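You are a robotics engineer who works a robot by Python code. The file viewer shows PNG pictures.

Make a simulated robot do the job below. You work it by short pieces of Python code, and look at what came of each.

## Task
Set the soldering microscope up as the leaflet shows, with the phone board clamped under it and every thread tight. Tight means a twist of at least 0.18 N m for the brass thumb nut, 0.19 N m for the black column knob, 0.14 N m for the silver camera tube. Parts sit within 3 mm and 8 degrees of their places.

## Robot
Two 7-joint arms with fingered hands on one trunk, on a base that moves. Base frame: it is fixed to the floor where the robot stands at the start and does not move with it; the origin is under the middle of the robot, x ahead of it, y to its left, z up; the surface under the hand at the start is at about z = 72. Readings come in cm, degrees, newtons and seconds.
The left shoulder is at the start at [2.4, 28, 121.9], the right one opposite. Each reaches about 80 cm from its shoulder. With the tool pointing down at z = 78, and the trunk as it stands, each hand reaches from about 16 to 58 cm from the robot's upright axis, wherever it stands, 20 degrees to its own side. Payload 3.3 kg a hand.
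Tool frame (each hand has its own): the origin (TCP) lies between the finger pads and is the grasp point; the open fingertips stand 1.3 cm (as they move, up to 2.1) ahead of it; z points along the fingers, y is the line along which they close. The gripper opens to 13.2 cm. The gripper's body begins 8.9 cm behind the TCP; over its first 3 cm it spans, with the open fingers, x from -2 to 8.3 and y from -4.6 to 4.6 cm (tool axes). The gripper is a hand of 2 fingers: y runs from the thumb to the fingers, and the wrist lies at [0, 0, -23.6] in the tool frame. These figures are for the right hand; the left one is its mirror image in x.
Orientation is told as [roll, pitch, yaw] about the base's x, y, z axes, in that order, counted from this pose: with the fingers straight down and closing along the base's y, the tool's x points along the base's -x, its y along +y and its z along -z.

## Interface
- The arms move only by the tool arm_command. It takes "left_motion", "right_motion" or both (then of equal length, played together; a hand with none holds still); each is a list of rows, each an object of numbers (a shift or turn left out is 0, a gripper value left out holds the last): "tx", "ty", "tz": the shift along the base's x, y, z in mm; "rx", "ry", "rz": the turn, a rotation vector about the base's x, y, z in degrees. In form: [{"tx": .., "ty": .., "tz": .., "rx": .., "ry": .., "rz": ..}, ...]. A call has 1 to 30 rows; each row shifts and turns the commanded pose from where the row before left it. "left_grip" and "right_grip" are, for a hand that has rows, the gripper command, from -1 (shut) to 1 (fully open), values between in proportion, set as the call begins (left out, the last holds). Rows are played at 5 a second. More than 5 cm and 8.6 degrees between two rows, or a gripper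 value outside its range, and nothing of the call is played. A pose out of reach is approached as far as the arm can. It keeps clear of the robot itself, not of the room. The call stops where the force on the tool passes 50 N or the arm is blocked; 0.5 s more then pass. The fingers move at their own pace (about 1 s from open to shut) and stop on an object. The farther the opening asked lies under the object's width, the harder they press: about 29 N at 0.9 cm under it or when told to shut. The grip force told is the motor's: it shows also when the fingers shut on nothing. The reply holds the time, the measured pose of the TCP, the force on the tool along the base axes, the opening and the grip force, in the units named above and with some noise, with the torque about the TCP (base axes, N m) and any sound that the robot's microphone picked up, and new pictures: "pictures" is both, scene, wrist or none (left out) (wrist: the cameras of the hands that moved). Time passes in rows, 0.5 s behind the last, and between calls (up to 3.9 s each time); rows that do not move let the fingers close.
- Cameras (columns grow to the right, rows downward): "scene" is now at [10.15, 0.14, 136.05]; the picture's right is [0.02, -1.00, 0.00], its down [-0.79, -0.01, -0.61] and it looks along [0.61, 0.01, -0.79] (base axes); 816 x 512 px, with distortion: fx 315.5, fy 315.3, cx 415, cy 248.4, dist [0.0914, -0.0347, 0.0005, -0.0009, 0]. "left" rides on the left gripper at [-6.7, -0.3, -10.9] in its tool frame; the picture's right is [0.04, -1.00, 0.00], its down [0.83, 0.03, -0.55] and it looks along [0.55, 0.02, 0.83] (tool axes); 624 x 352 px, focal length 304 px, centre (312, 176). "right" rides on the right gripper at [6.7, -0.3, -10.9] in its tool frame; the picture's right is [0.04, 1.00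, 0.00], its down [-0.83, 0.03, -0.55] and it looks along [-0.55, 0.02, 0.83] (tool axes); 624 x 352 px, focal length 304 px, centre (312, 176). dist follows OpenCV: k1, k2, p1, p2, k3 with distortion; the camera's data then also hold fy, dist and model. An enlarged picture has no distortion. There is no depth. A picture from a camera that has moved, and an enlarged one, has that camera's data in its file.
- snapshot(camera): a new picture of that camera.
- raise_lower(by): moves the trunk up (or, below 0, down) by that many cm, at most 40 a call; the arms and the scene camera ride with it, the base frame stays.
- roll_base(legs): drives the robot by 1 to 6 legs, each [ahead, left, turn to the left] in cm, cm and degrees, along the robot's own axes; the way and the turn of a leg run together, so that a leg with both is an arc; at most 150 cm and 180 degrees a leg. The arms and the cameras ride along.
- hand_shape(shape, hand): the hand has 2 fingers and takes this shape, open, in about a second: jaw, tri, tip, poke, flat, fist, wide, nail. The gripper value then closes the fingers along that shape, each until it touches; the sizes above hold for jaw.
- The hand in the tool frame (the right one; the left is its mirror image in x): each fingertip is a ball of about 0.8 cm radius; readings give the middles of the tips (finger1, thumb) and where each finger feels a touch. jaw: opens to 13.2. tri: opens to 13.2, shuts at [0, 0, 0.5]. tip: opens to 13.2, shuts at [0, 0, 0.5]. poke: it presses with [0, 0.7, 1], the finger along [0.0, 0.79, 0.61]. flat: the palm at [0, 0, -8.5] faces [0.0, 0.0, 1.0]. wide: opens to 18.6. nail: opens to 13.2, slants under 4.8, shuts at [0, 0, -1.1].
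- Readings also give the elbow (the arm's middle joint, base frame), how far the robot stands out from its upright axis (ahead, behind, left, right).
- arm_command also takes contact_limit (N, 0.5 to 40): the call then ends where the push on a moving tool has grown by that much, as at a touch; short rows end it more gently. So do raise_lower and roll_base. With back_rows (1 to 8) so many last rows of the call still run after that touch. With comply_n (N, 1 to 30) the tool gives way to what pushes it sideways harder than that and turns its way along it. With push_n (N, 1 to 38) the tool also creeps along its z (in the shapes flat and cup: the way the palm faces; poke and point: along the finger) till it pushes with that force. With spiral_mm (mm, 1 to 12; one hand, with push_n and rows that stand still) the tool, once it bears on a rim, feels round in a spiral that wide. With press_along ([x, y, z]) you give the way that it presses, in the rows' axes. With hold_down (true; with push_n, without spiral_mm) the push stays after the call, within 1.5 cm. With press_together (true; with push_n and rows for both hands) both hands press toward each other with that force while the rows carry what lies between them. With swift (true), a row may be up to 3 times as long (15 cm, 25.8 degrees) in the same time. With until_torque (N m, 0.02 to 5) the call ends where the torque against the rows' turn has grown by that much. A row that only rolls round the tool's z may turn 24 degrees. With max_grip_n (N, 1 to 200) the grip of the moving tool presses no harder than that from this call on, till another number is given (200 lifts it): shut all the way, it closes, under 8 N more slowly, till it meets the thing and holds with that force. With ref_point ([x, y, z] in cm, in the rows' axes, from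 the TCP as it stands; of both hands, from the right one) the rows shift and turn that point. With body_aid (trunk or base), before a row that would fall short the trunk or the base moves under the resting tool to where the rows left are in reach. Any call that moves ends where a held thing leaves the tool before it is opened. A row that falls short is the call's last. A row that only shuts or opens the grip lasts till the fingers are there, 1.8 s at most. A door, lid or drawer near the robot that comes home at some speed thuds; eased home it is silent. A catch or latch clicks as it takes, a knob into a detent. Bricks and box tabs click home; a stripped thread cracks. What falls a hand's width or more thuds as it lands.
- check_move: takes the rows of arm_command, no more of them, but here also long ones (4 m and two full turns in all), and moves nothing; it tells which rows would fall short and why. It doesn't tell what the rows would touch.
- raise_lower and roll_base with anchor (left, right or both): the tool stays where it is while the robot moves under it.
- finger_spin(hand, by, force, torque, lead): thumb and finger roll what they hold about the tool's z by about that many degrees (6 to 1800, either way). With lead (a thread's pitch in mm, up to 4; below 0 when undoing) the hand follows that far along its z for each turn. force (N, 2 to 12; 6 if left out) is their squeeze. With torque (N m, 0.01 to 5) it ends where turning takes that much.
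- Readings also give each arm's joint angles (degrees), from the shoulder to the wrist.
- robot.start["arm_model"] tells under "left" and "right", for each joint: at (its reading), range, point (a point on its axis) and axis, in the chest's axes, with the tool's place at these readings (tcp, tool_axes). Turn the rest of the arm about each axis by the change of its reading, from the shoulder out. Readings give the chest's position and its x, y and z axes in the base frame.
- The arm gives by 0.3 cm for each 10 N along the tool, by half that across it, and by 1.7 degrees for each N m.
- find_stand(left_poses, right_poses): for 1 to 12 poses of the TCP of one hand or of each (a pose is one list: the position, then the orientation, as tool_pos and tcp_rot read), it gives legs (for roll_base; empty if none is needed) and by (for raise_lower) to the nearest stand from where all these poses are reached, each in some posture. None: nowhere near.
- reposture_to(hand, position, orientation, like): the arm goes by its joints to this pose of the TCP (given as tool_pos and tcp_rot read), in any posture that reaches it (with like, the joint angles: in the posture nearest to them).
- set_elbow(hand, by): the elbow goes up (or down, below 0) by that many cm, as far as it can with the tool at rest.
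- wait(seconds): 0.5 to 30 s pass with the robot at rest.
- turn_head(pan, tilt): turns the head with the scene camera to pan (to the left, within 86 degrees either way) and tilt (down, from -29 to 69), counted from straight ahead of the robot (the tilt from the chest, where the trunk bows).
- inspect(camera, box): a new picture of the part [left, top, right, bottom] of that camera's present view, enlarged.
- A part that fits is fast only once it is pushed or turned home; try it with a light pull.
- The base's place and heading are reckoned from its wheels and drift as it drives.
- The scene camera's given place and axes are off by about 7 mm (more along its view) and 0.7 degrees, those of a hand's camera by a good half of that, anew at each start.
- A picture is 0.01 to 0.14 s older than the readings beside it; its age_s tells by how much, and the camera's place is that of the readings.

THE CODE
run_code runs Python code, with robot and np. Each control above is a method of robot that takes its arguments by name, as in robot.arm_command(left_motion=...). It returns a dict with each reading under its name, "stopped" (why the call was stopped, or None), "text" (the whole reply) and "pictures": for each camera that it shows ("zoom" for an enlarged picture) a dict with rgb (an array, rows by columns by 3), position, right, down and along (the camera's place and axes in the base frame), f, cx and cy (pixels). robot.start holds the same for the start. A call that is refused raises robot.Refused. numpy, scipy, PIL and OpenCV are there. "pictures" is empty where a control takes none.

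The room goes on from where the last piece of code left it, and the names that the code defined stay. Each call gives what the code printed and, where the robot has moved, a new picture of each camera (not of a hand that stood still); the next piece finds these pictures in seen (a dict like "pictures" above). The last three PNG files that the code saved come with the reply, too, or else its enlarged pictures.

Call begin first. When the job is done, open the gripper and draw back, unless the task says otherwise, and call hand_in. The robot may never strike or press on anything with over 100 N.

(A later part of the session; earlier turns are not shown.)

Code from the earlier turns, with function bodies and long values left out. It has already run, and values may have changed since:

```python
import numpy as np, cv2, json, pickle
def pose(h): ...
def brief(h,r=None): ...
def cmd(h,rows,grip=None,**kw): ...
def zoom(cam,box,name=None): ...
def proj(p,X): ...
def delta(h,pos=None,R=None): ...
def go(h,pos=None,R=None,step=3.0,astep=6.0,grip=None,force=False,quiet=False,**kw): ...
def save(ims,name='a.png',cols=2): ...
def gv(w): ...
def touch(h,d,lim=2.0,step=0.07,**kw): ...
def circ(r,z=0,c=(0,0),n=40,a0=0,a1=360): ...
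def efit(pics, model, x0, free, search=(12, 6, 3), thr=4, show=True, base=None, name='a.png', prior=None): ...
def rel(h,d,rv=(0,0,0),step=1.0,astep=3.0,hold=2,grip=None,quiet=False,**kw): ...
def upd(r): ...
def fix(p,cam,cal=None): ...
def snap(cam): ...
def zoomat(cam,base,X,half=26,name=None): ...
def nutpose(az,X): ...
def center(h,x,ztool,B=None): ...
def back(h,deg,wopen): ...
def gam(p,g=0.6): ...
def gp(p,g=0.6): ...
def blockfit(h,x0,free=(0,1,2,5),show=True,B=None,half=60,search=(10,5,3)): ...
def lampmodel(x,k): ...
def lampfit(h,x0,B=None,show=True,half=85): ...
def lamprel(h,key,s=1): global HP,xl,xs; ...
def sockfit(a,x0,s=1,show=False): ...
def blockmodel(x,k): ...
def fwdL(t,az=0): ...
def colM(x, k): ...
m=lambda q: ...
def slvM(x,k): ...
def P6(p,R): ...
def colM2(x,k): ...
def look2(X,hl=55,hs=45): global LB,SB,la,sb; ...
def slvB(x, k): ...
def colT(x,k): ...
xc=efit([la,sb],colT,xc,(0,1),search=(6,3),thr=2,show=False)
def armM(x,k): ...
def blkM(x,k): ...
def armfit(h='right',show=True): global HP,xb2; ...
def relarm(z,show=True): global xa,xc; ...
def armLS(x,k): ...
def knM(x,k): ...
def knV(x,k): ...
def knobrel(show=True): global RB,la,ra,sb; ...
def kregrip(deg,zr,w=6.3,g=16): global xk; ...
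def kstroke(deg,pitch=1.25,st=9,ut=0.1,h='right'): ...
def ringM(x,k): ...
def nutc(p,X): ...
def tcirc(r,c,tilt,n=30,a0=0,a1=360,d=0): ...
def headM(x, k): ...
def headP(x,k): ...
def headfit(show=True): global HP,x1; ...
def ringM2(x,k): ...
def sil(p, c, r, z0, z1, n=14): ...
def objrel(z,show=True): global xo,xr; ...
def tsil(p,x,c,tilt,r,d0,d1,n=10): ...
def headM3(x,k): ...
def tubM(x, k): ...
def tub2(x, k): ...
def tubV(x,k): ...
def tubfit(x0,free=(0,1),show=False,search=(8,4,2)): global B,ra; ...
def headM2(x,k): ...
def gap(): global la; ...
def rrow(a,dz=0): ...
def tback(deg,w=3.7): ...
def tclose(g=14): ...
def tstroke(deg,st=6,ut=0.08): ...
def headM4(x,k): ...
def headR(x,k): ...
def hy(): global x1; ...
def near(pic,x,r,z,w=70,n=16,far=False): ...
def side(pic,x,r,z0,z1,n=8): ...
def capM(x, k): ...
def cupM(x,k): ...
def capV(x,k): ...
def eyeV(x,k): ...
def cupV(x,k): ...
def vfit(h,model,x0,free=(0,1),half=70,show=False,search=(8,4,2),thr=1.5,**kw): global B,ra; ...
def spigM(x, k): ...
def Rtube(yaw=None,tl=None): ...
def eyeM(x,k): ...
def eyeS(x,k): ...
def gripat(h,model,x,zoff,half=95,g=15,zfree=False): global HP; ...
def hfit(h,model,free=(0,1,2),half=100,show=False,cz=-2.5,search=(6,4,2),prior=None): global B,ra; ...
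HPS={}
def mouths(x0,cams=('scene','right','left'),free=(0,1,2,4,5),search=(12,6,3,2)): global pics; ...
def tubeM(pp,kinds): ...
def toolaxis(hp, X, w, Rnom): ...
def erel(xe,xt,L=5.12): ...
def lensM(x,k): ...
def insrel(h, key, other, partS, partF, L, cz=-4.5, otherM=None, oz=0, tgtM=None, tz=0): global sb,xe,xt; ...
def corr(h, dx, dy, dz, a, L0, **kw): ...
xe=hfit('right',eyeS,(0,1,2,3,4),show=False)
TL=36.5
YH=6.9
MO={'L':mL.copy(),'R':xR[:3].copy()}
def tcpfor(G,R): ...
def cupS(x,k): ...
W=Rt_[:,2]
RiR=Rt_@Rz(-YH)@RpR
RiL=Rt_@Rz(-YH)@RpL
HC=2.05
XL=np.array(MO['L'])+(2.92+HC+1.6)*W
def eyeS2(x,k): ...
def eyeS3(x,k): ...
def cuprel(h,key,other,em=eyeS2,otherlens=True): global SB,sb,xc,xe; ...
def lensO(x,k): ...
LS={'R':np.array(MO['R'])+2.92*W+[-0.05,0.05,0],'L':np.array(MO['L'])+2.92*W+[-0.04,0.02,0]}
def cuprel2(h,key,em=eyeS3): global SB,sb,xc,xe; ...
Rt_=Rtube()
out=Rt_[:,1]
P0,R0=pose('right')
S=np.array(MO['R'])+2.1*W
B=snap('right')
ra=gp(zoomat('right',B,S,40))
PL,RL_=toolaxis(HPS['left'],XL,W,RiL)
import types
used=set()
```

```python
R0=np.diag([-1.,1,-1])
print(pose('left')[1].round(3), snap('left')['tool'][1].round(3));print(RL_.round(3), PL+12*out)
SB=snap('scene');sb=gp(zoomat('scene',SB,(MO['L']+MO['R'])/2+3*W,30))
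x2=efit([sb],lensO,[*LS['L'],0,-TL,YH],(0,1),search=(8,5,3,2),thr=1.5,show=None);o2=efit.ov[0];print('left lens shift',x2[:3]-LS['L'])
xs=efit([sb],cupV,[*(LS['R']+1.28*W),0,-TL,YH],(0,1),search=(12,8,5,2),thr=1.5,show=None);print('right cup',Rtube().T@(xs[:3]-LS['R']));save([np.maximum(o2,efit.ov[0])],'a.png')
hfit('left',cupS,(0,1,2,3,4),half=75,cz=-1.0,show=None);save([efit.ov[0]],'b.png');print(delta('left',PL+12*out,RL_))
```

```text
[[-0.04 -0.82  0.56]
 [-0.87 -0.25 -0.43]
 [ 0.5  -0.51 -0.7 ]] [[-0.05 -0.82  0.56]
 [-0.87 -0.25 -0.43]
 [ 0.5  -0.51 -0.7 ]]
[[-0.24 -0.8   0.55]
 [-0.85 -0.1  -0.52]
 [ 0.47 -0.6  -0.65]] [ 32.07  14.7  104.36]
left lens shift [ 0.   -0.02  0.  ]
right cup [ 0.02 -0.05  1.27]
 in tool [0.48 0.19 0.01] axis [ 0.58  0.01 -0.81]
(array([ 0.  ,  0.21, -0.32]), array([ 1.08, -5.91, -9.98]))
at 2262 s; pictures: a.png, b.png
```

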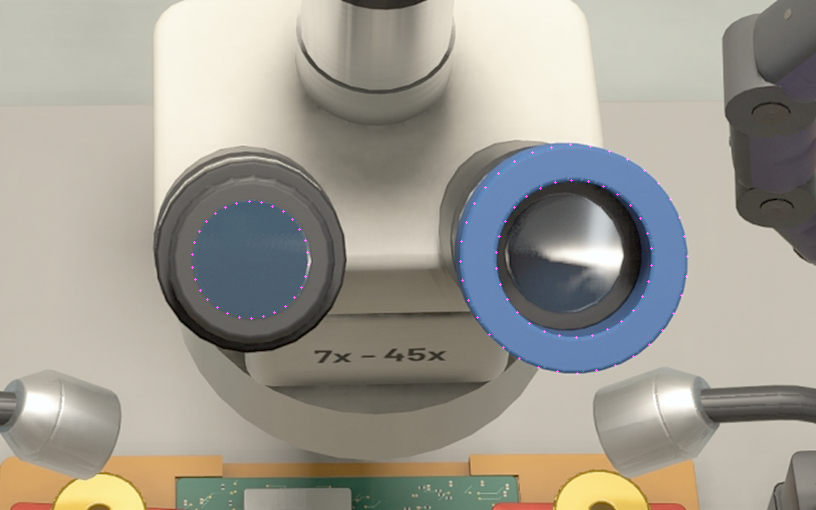

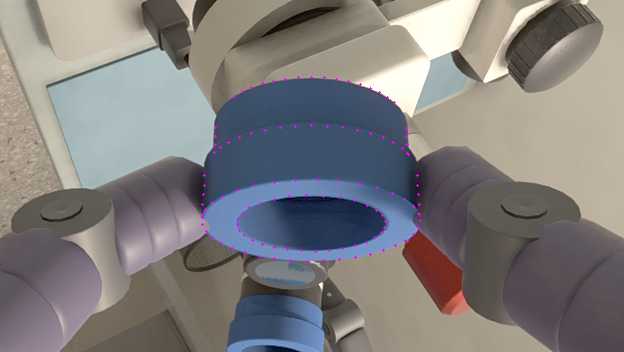

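```python
rel('right',[0,-8,0],step=1.2,contact_limit=3)
hp=(np.array([0.38,0.13,-0.08]),HPS['left'][1])
PL,RL_=toolaxis(hp,XL-0.2*W,W,RiL)
go('left',PL+11*out,RL_,step=1.0,astep=2.5,contact_limit=3)
go('left',PL,RL_,step=0.8,contact_limit=2.5)
def cuprel3(h,key,em=eyeS3,dz=0):
    global xc,xe,sb,SB
    xc=hfit(h,cupS,(0,1,2,3,4),show=None,half=100,cz=-2.5,prior={3:0.6});o=efit.ov[0]
    xe=efit([ra],em,[*(np.array(MO[key])+(2.92+dz)*W),0,-TL,YH],(0,1,2),search=(8,5,3,2),thr=1.5,show=None,prior={1:0.02});o=np.maximum(o,efit.ov[0])
    print('eyepiece fit',Rtube().T@(xe[:3]-np.array(MO[key])-2.92*W))
    d,a=erel(xc,xe,HC)
    SB=snap('scene');sb=gp(zoomat('scene',SB,(MO['L']+MO['R'])/2+3*W,30));Rt=Rtube()
    x2=efit([sb],cupV,[*(LS['R']+1.28*W),0,-TL,YH],(0,1),search=(12,8,5,2),thr=1.5,show=None);o2=efit.ov[0];sh=x2[:3]-(LS['R']+Rt@[0.02,-0.05,1.27]);print('other cup shift',Rt.T@sh)
    own=LS[key]+[0,-0.02,0]+sh
    xs=efit([sb],cupV,np.r_[own+Rt@(d+HC*a),0,-TL,YH],(0,1),search=(20,10,5,2),thr=1.5,show=None);o2=np.maximum(o2,efit.ov[0])
    for u,v in proj(sb,circ(1.07)[:,:3]@Rt.T+own): cv2.circle(o2,(int(round(u)),int(round(v))),1,(0,255,0),-1)
    ds=Rt.T@(xs[:3]-own)-HC*a;print('scene: tip',ds)
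    save([o],'a.png');save([o2],'b.png');return d,a,ds
d,a,ds=cuprel3('left','L',em=eyeS2)
```

```text
right pos [40.76, -20.73, 96.69] rot [-0.1, 0.1, 0.4] F [-0.7, -0.6, -0.1] T [0.02, -0.02, 0.01] w 5.39 g 0.1 stop: None
left pos [32.33, 13.92, 104.07] rot [-41.8, 27.9, 74.0] F [1.1, 0.7, -0.4] T [-0.03, 0.03, 0.01] w 3.4 g 8.7 stop: None
left pos [33.76, 2.52, 103.9] rot [-41.7, 28.0, 74.2] F [0.0, -0.2, 0.5] T [0.03, 0.01, 0.0] w 3.4 g 9.0 stop: None
 in tool [0.47 0.1  0.03] axis [ 0.58 -0.   -0.81]
eyepiece fit [-0.12 -0.09 -0.19]
tip in tube frame [-0.05 -0.18  1.39] axis err deg [ 0.73 -0.07]
other cup shift [-0.01 -0.01  0.  ]
scene: tip [-0.03 -0.24  1.38]
at 2273 s; pictures: scene, right, left, a.png, b.png
```

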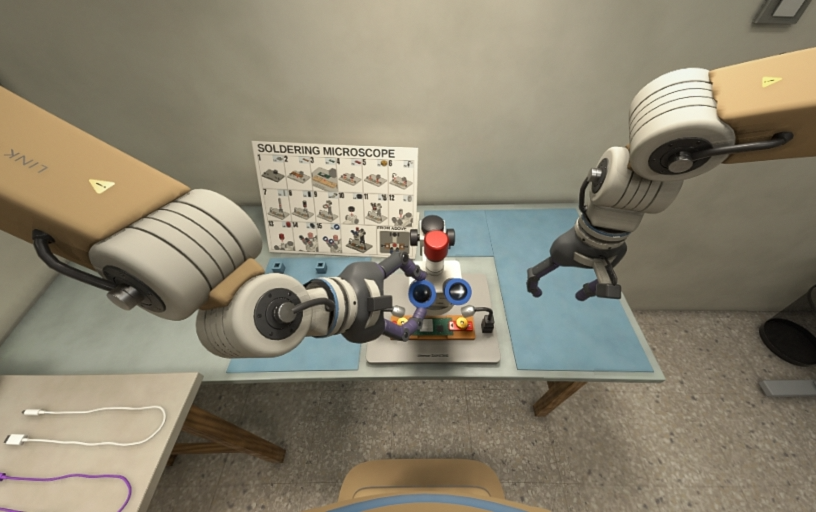

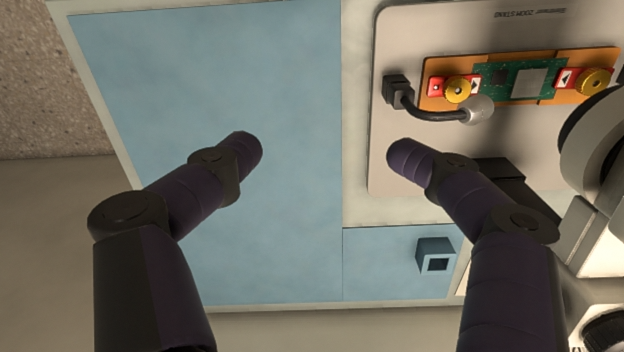

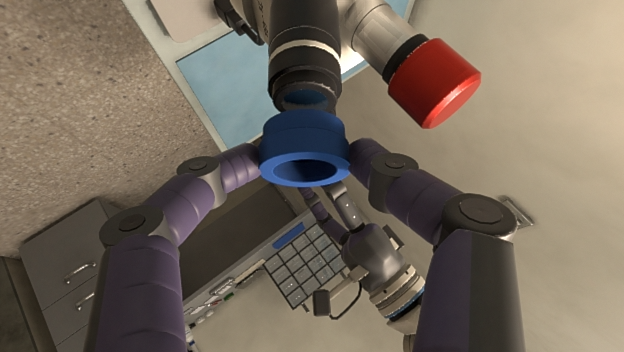

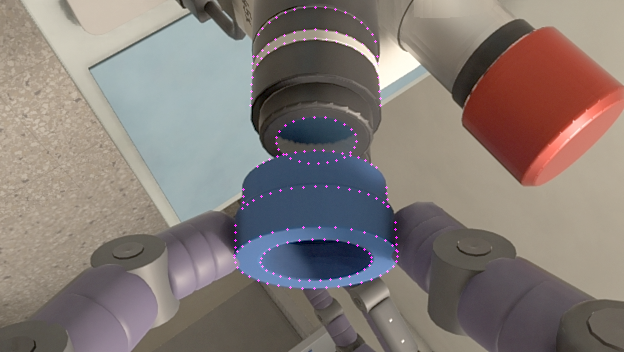

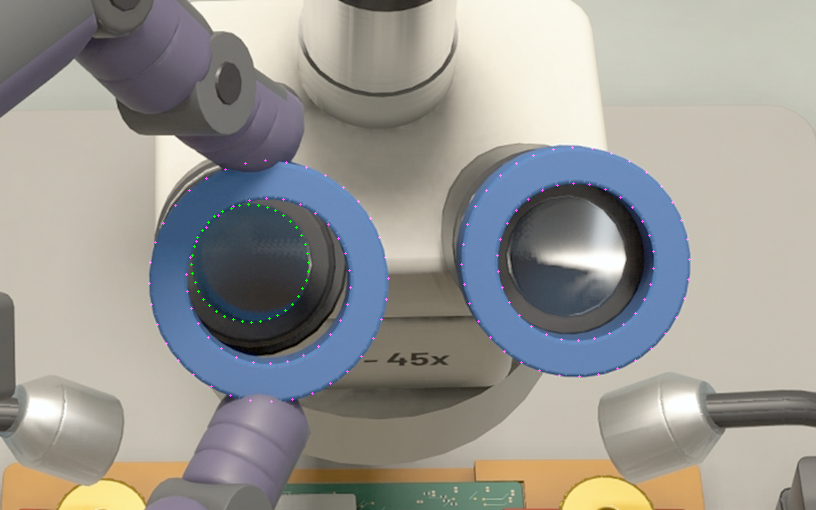

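```python
corr('left',0.04,0.23,-1.0,a*0.6,1.5)
d,a,ds=cuprel3('left','L',em=eyeS3,dz=-0.19)
```

```text
left pos [34.31, 2.78, 103.22] rot [-41.7, 28.0, 74.2] F [0.7, -0.2, -0.7] T [0.03, -0.05, -0.01] w 3.4 g 9.0 stop: None
 in tool [ 0.46  0.09 -0.  ] axis [ 0.58 -0.01 -0.81]
eyepiece fit [-0.02 -0.   -0.17]
tip in tube frame [-0.03 -0.03  0.36] axis err deg [ 1.05 -0.25]
other cup shift [-0.   -0.01 -0.  ]
scene: tip [-0.02  0.    0.36]
at 2274 s; pictures: scene, left, a.png, b.png
```

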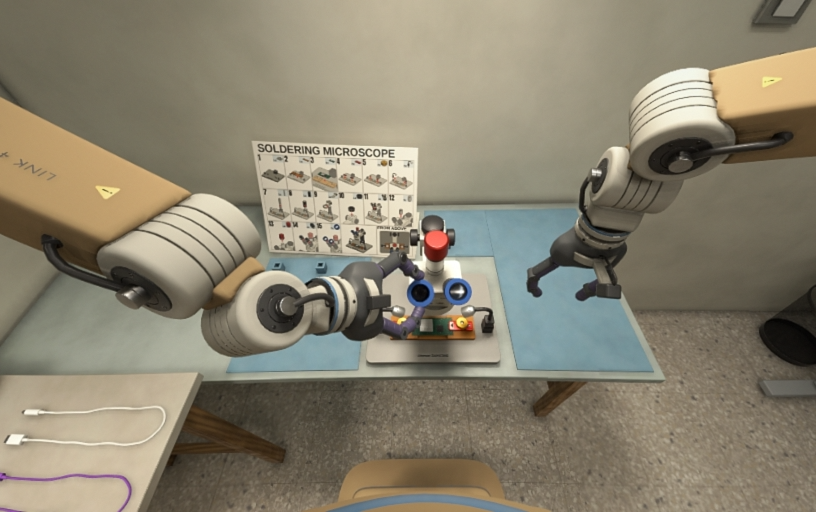

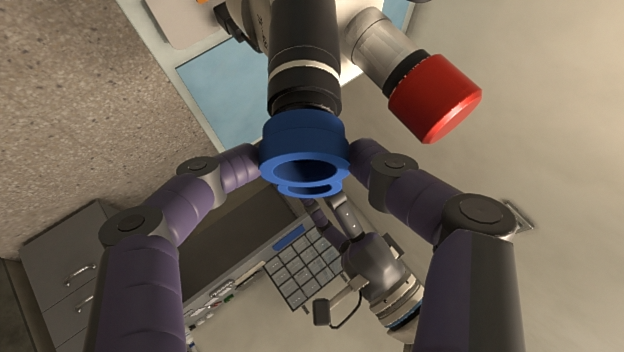

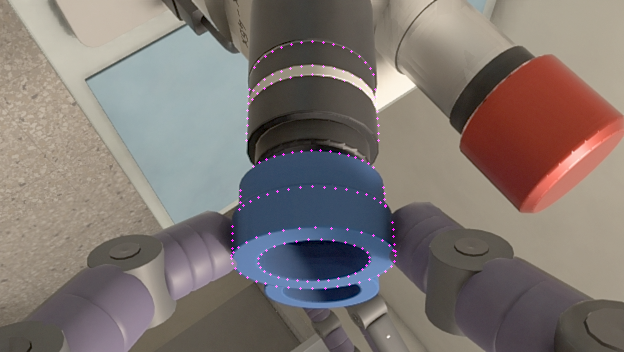

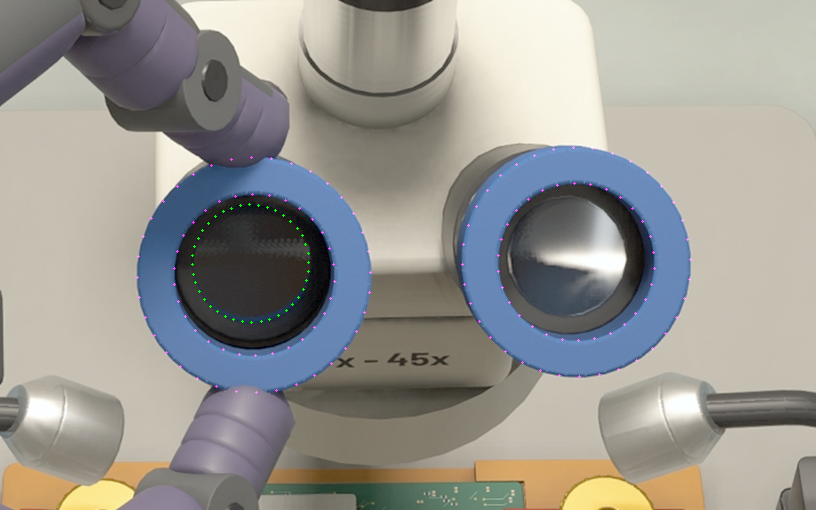

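```python
corr('left',0.02,0.0,0,np.array([a[0]*0.6,0,1.]),1.5)
P_a=pose('left')[0].copy()
r=touch('left',-1.6*W,lim=3,step=0.06);print('moved',Rtube().T@(pose('left')[0]-P_a))
r=upd(robot.wait(seconds=1));print(Rtube().T@np.array(r['left_mean force']))
d,a,ds=cuprel3('left','L',em=eyeS3,dz=-0.19)
```

```text
left pos [34.39, 2.85, 103.35] rot [-42.6, 27.5, 73.7] F [-0.7, 0.3, -0.7] T [0.01, 0.04, 0.02] w 3.4 g 9.1 stop: None
left pos [35.07, 2.85, 102.31] rot [-42.6, 27.5, 73.7] F [-0.1, -0.1, 2.2] T [-0.01, 0.01, -0.02] w 3.36 g 9.3 stop: stopped in row 24 (left hand): the force on the tool changed by as much as was asked; the commanded pose now lies on the row's line, as far along as the tool got
moved [-0.08 -0.08 -1.24]
[0.7  0.67 1.95]
 in tool [ 0.48  0.1  -0.03] axis [ 0.58 -0.01 -0.81]
eyepiece fit [-0.05  0.01 -0.13]
tip in tube frame [-0.   -0.05 -0.82] axis err deg [0.11 0.01]
other cup shift [-0.04 -0.01  0.02]
scene: tip [-0.01 -0.02 -0.82]
at 2282 s; pictures: scene, left, a.png, b.png
```

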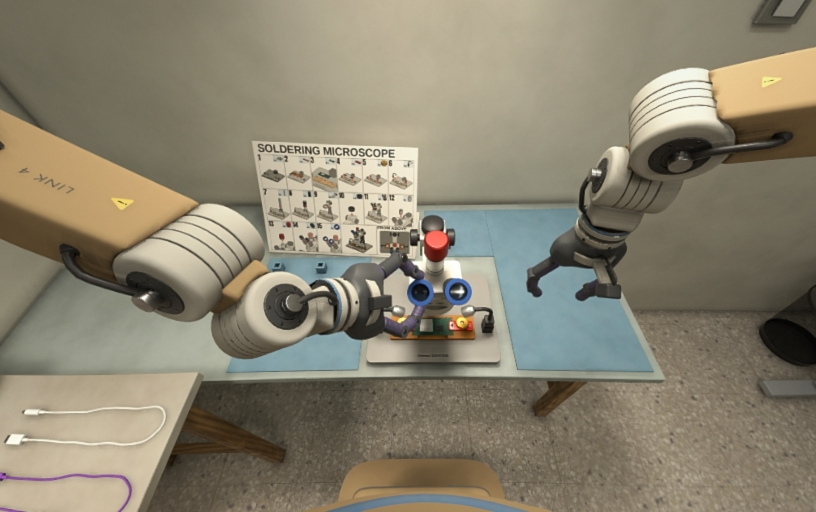

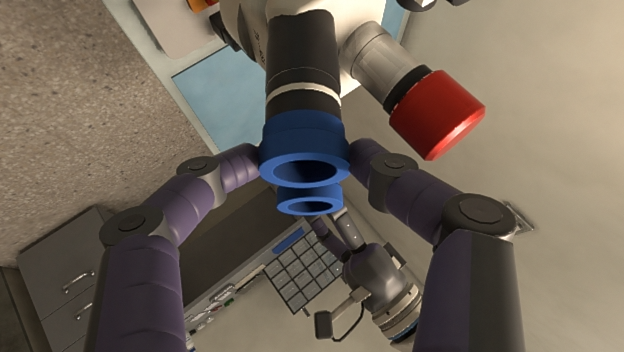

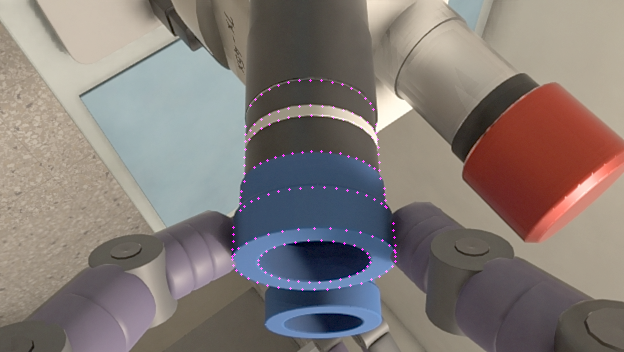

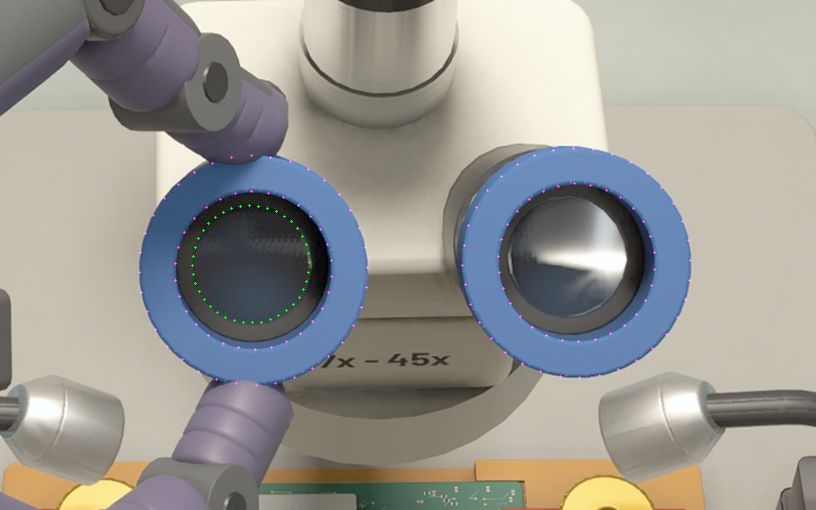

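```python
P_b=pose('left')[0].copy()
r=cmd('left',[{'tx':0}]*10,push_n=4,press_along=list(-W));brief('left');print('moved',Rtube().T@(pose('left')[0]-P_b))
rel('left',0.06*W,quiet=True)
cmd('left',[{'tx':0}]*5,grip=gv(5.4));brief('left')
Pq,Rq=pose('left');rel('left',-3.5*Rq[:,2],step=0.6,contact_limit=2.5)
Pq2=pose('left')[0]
go('left',Pq2+8*out-1.5*W,None,step=1.0,contact_limit=3)
SL=np.array(MO['L'])+2.1*W
go('left',SL+10*out-5.1*W,None,step=1.2,contact_limit=3)
B=snap('left');ra=gp(zoomat('left',B,SL,40));save([ra['rgb']],'a.png')
```

```text
left pos [34.93, 2.92, 102.32] rot [-42.6, 27.6, 73.7] F [-1.4, 0.3, 4.1] T [0.01, 0.04, -0.04] w 3.37 g 9.1 stop: None
moved [-0.09  0.09  0.09]
left pos [34.99, 2.87, 102.08] rot [-42.6, 27.5, 73.7] F [0.1, -0.8, -0.1] T [-0.02, -0.02, 0.02] w 5.42 g 0.1 stop: None
left pos [33.08, 4.66, 104.3] rot [-42.6, 27.5, 73.7] F [-0.4, 0.4, 0.4] T [0.02, 0.03, 0.0] w 5.42 g 0.2 stop: None
left pos [33.02, 12.67, 103.13] rot [-42.6, 27.5, 73.7] F [0.6, -0.1, 0.4] T [-0.01, 0.03, -0.01] w 5.42 g 0.0 stop: None
left pos [37.54, 12.93, 96.73] rot [-42.6, 27.6, 73.7] F [-0.3, -0.6, 0.4] T [0.02, -0.03, 0.0] w 5.42 g 0.0 stop: None
at 2296 s; pictures: scene, left, a.png
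```

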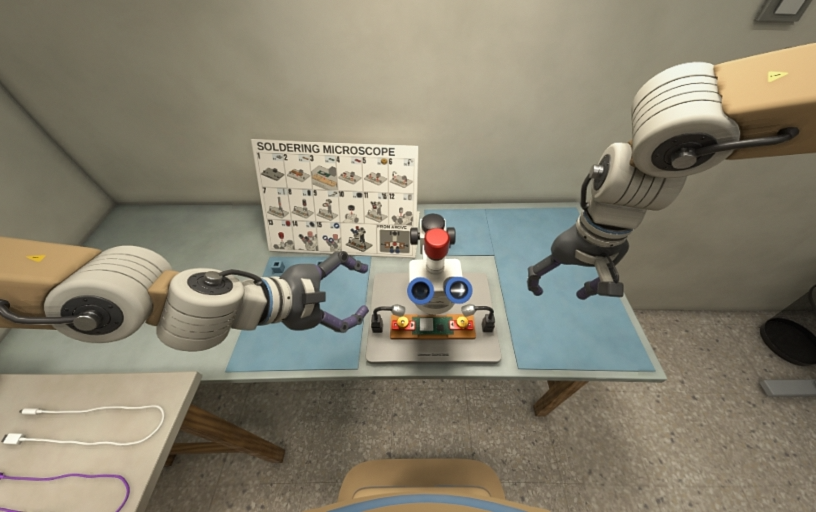

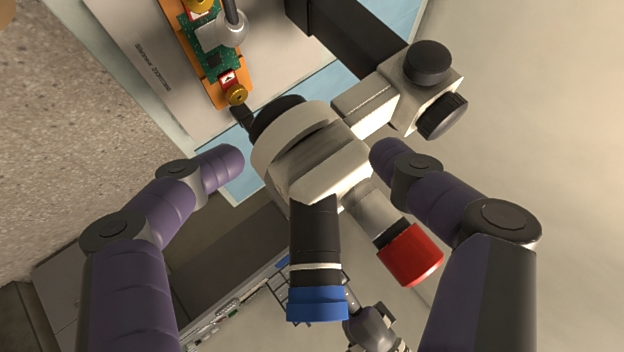

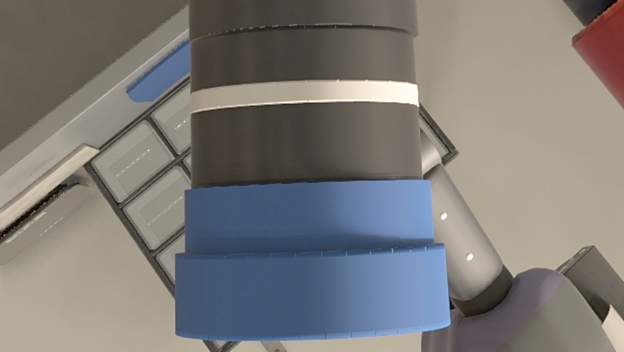

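```python
SR=np.array(MO['R'])+2.1*W
go('right',SR-16*out-5.1*W,RiR,step=1.2,astep=4,contact_limit=3)
go('right',SR-10*out-5.1*W,RiR,step=1.2,astep=4,contact_limit=3)
B=snap('right');ra=gp(zoomat('right',B,SR,40));save([ra['rgb']],'a.png')
z=zoom('scene',[262,214,422,258]);save([z['rgb']],'b.png')
```

```text
right pos [41.6, -18.58, 96.65] rot [-41.7, -28.0, 119.5] F [0.7, 0.1, -0.1] T [0.01, -0.03, 0.01] w 5.39 g 0.0 stop: None
right pos [40.62, -12.76, 96.54] rot [-42.0, -27.1, 119.5] F [0.3, 0.2, -0.1] T [0.04, -0.01, 0.04] w 5.39 g 0.1 stop: None
at 2306 s; pictures: scene, right, a.png, b.png
```

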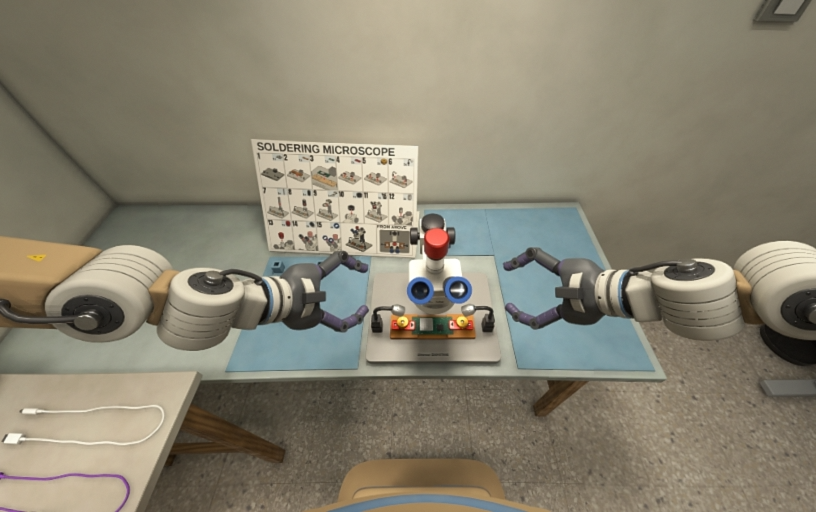

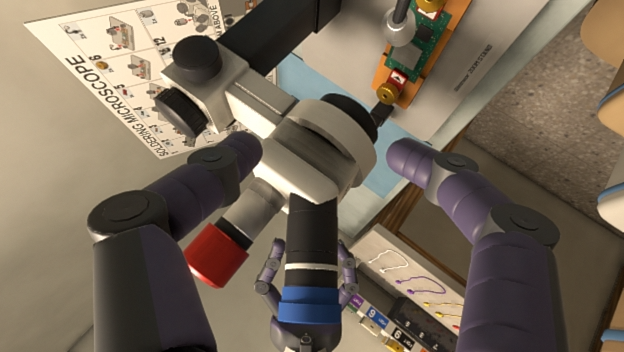

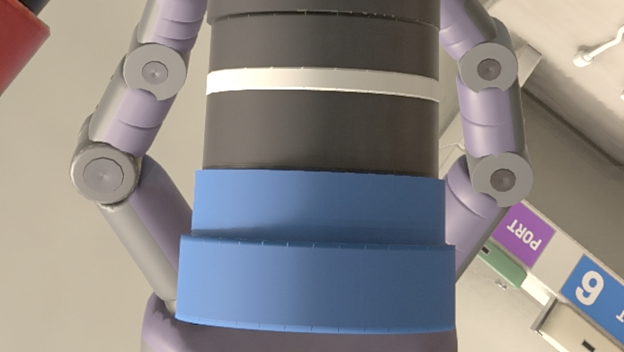

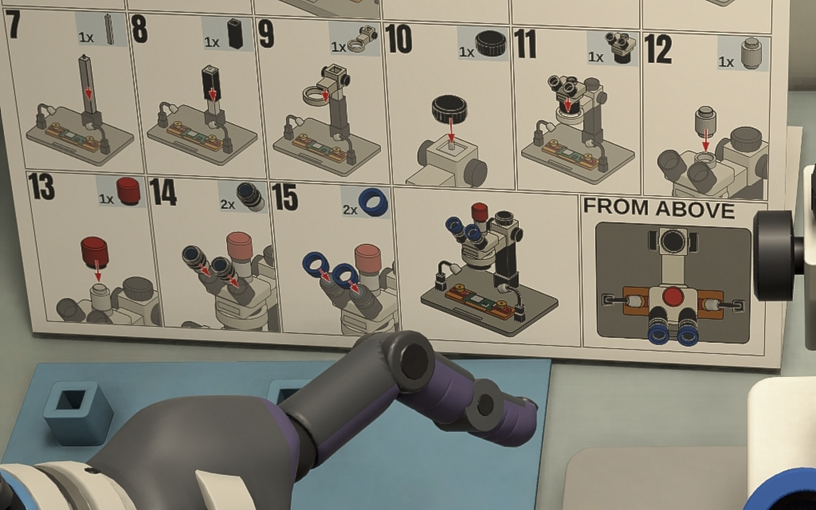

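```python
B=snap('right');p1=gp(zoomat('right',B,[45,1,99],75));LBb=snap('left');p2=gp(zoomat('left',LBb,[45,1,99],75));save([p1['rgb'],p2['rgb']],'a.png')
go('right',pose('right')[0]-14*out,None,step=1.5,contact_limit=3)
go('left',pose('left')[0]+14*out,None,step=1.5,contact_limit=3)
cmd('right',[{'tx':0}]*3,grip=1);cmd('left',[{'tx':0}]*3,grip=1)
z=zoom('scene',[344,218,420,260]);save([z['rgb']],'b.png')
z=zoom('scene',[360,282,510,368]);save([z['rgb']],'c.png')
```

```text
right pos [42.5, -26.53, 96.62] rot [-42.1, -27.2, 119.4] F [0.5, -0.3, 0.6] T [-0.01, -0.01, -0.04] w 5.39 g 0.0 stop: None
left pos [35.92, 26.94, 96.77] rot [-42.6, 27.5, 73.7] F [0.4, -0.4, -0.2] T [-0.02, 0.02, -0.01] w 5.42 g 0.1 stop: None
at 2321 s; pictures: scene, right, left, a.png, b.png, c.png
```

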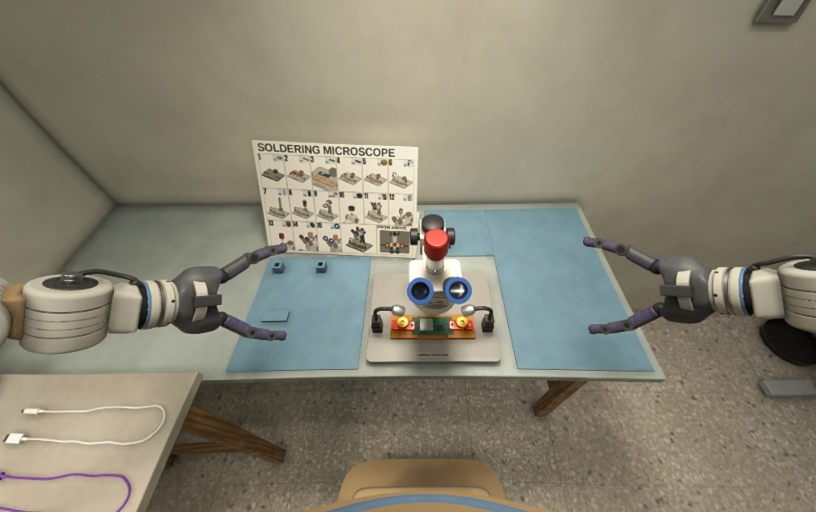

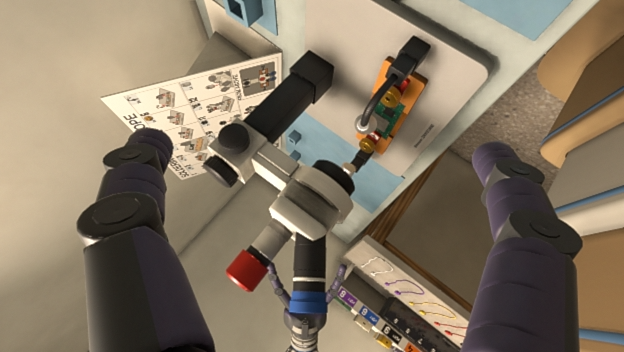

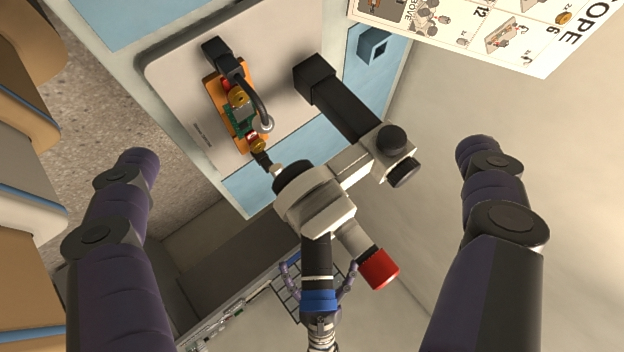

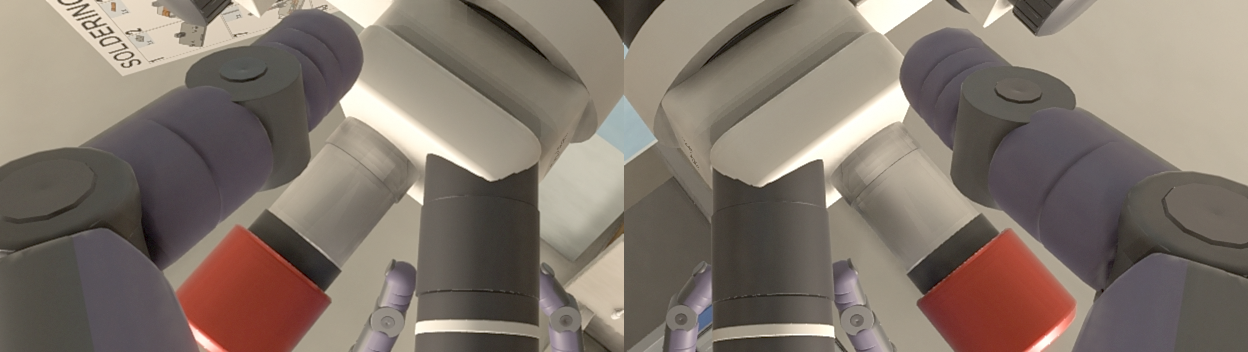

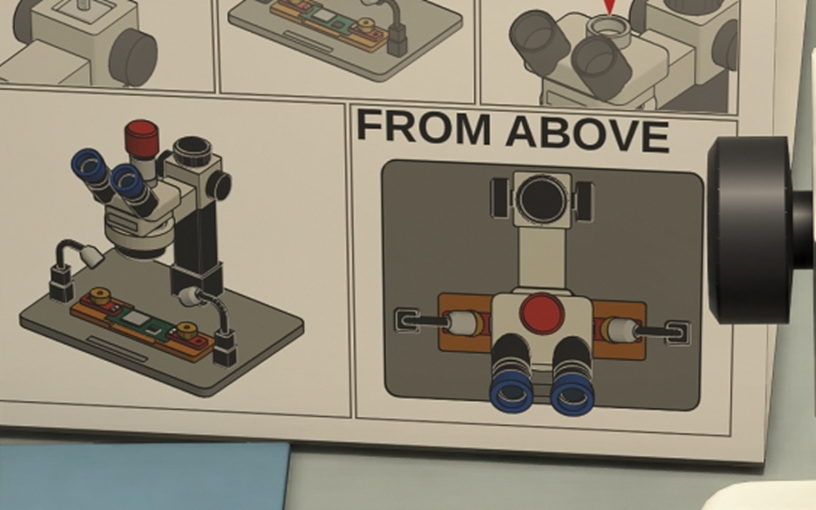

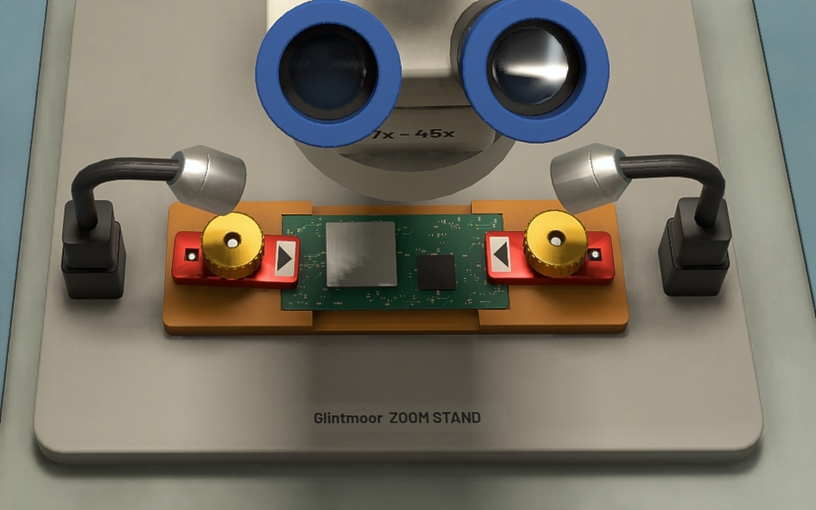

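```python
s0=robot.start['pictures']['scene'];S0=fix(s0,'scene');SB=snap('scene')
def ortho(p,z=72.5):
    xs=np.arange(95,15,-0.2);ys=np.arange(75,-55,-0.2);X,Y=np.meshgrid(xs,ys,indexing='ij')
    uv=proj(p,np.c_[X.ravel(),Y.ravel(),np.full(X.size,z)]).reshape(*X.shape,2).astype(np.float32)
    return cv2.remap(p['rgb'],uv[...,0],uv[...,1],cv2.INTER_CUBIC)
save([ortho(S0),ortho(SB)],'a.png')
B=snap('right');p1=gp(zoomat('right',B,[52,1,88],80));LBb=snap('left');p2=gp(zoomat('left',LBb,[52,1,88],80));save([p1['rgb'],p2['rgb']],'b.png')
p1=gp(zoomat('right',B,[43.6,1,99],40));p2=gp(zoomat('left',LBb,[43.6,1,99],40));save([p1['rgb'],p2['rgb']],'c.png')
```

```text
at 2321 s; pictures: a.png, b.png, c.png
```

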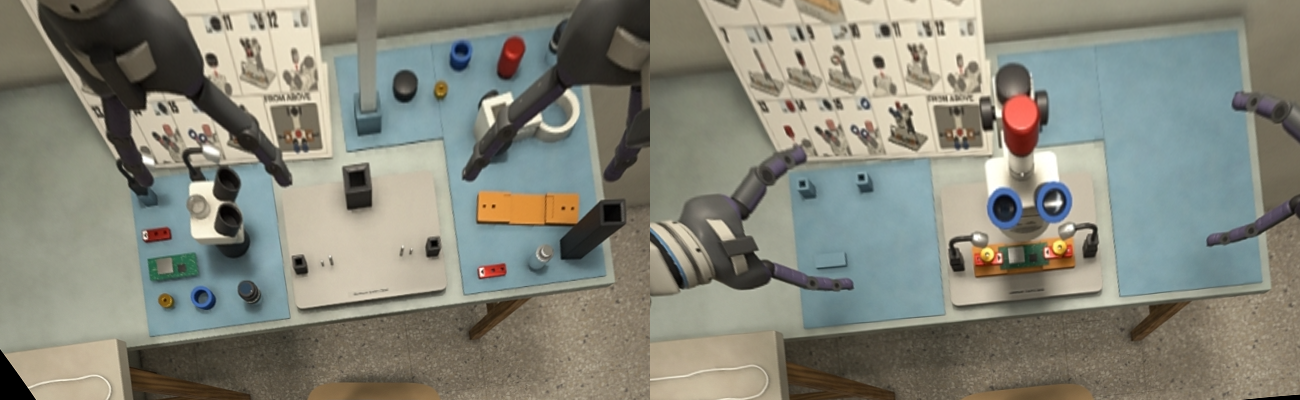

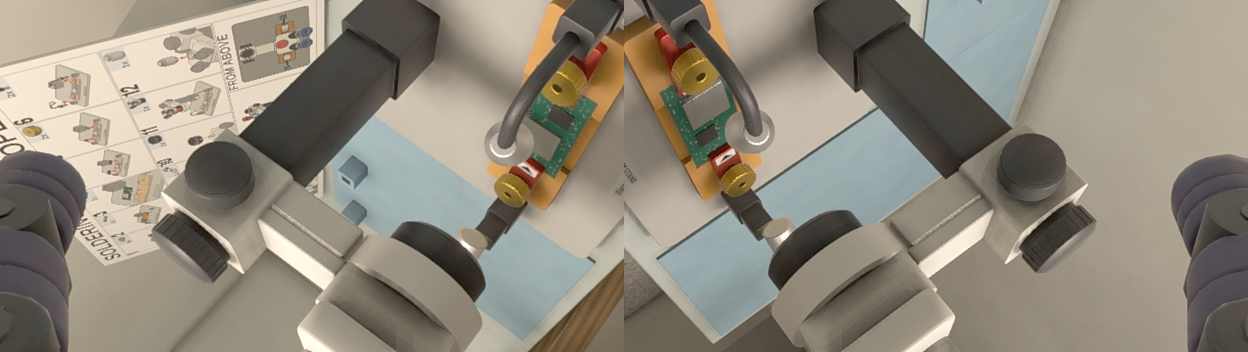

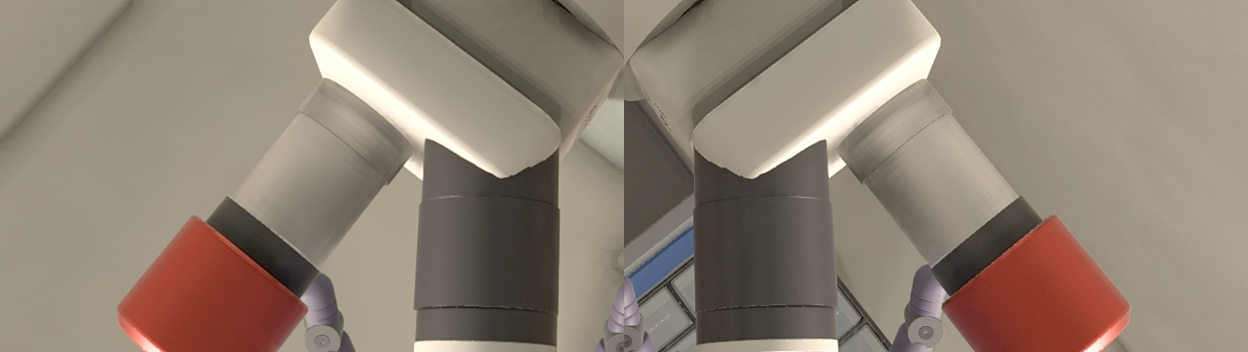

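Request:
hand_in()

```text
Handed in.
```

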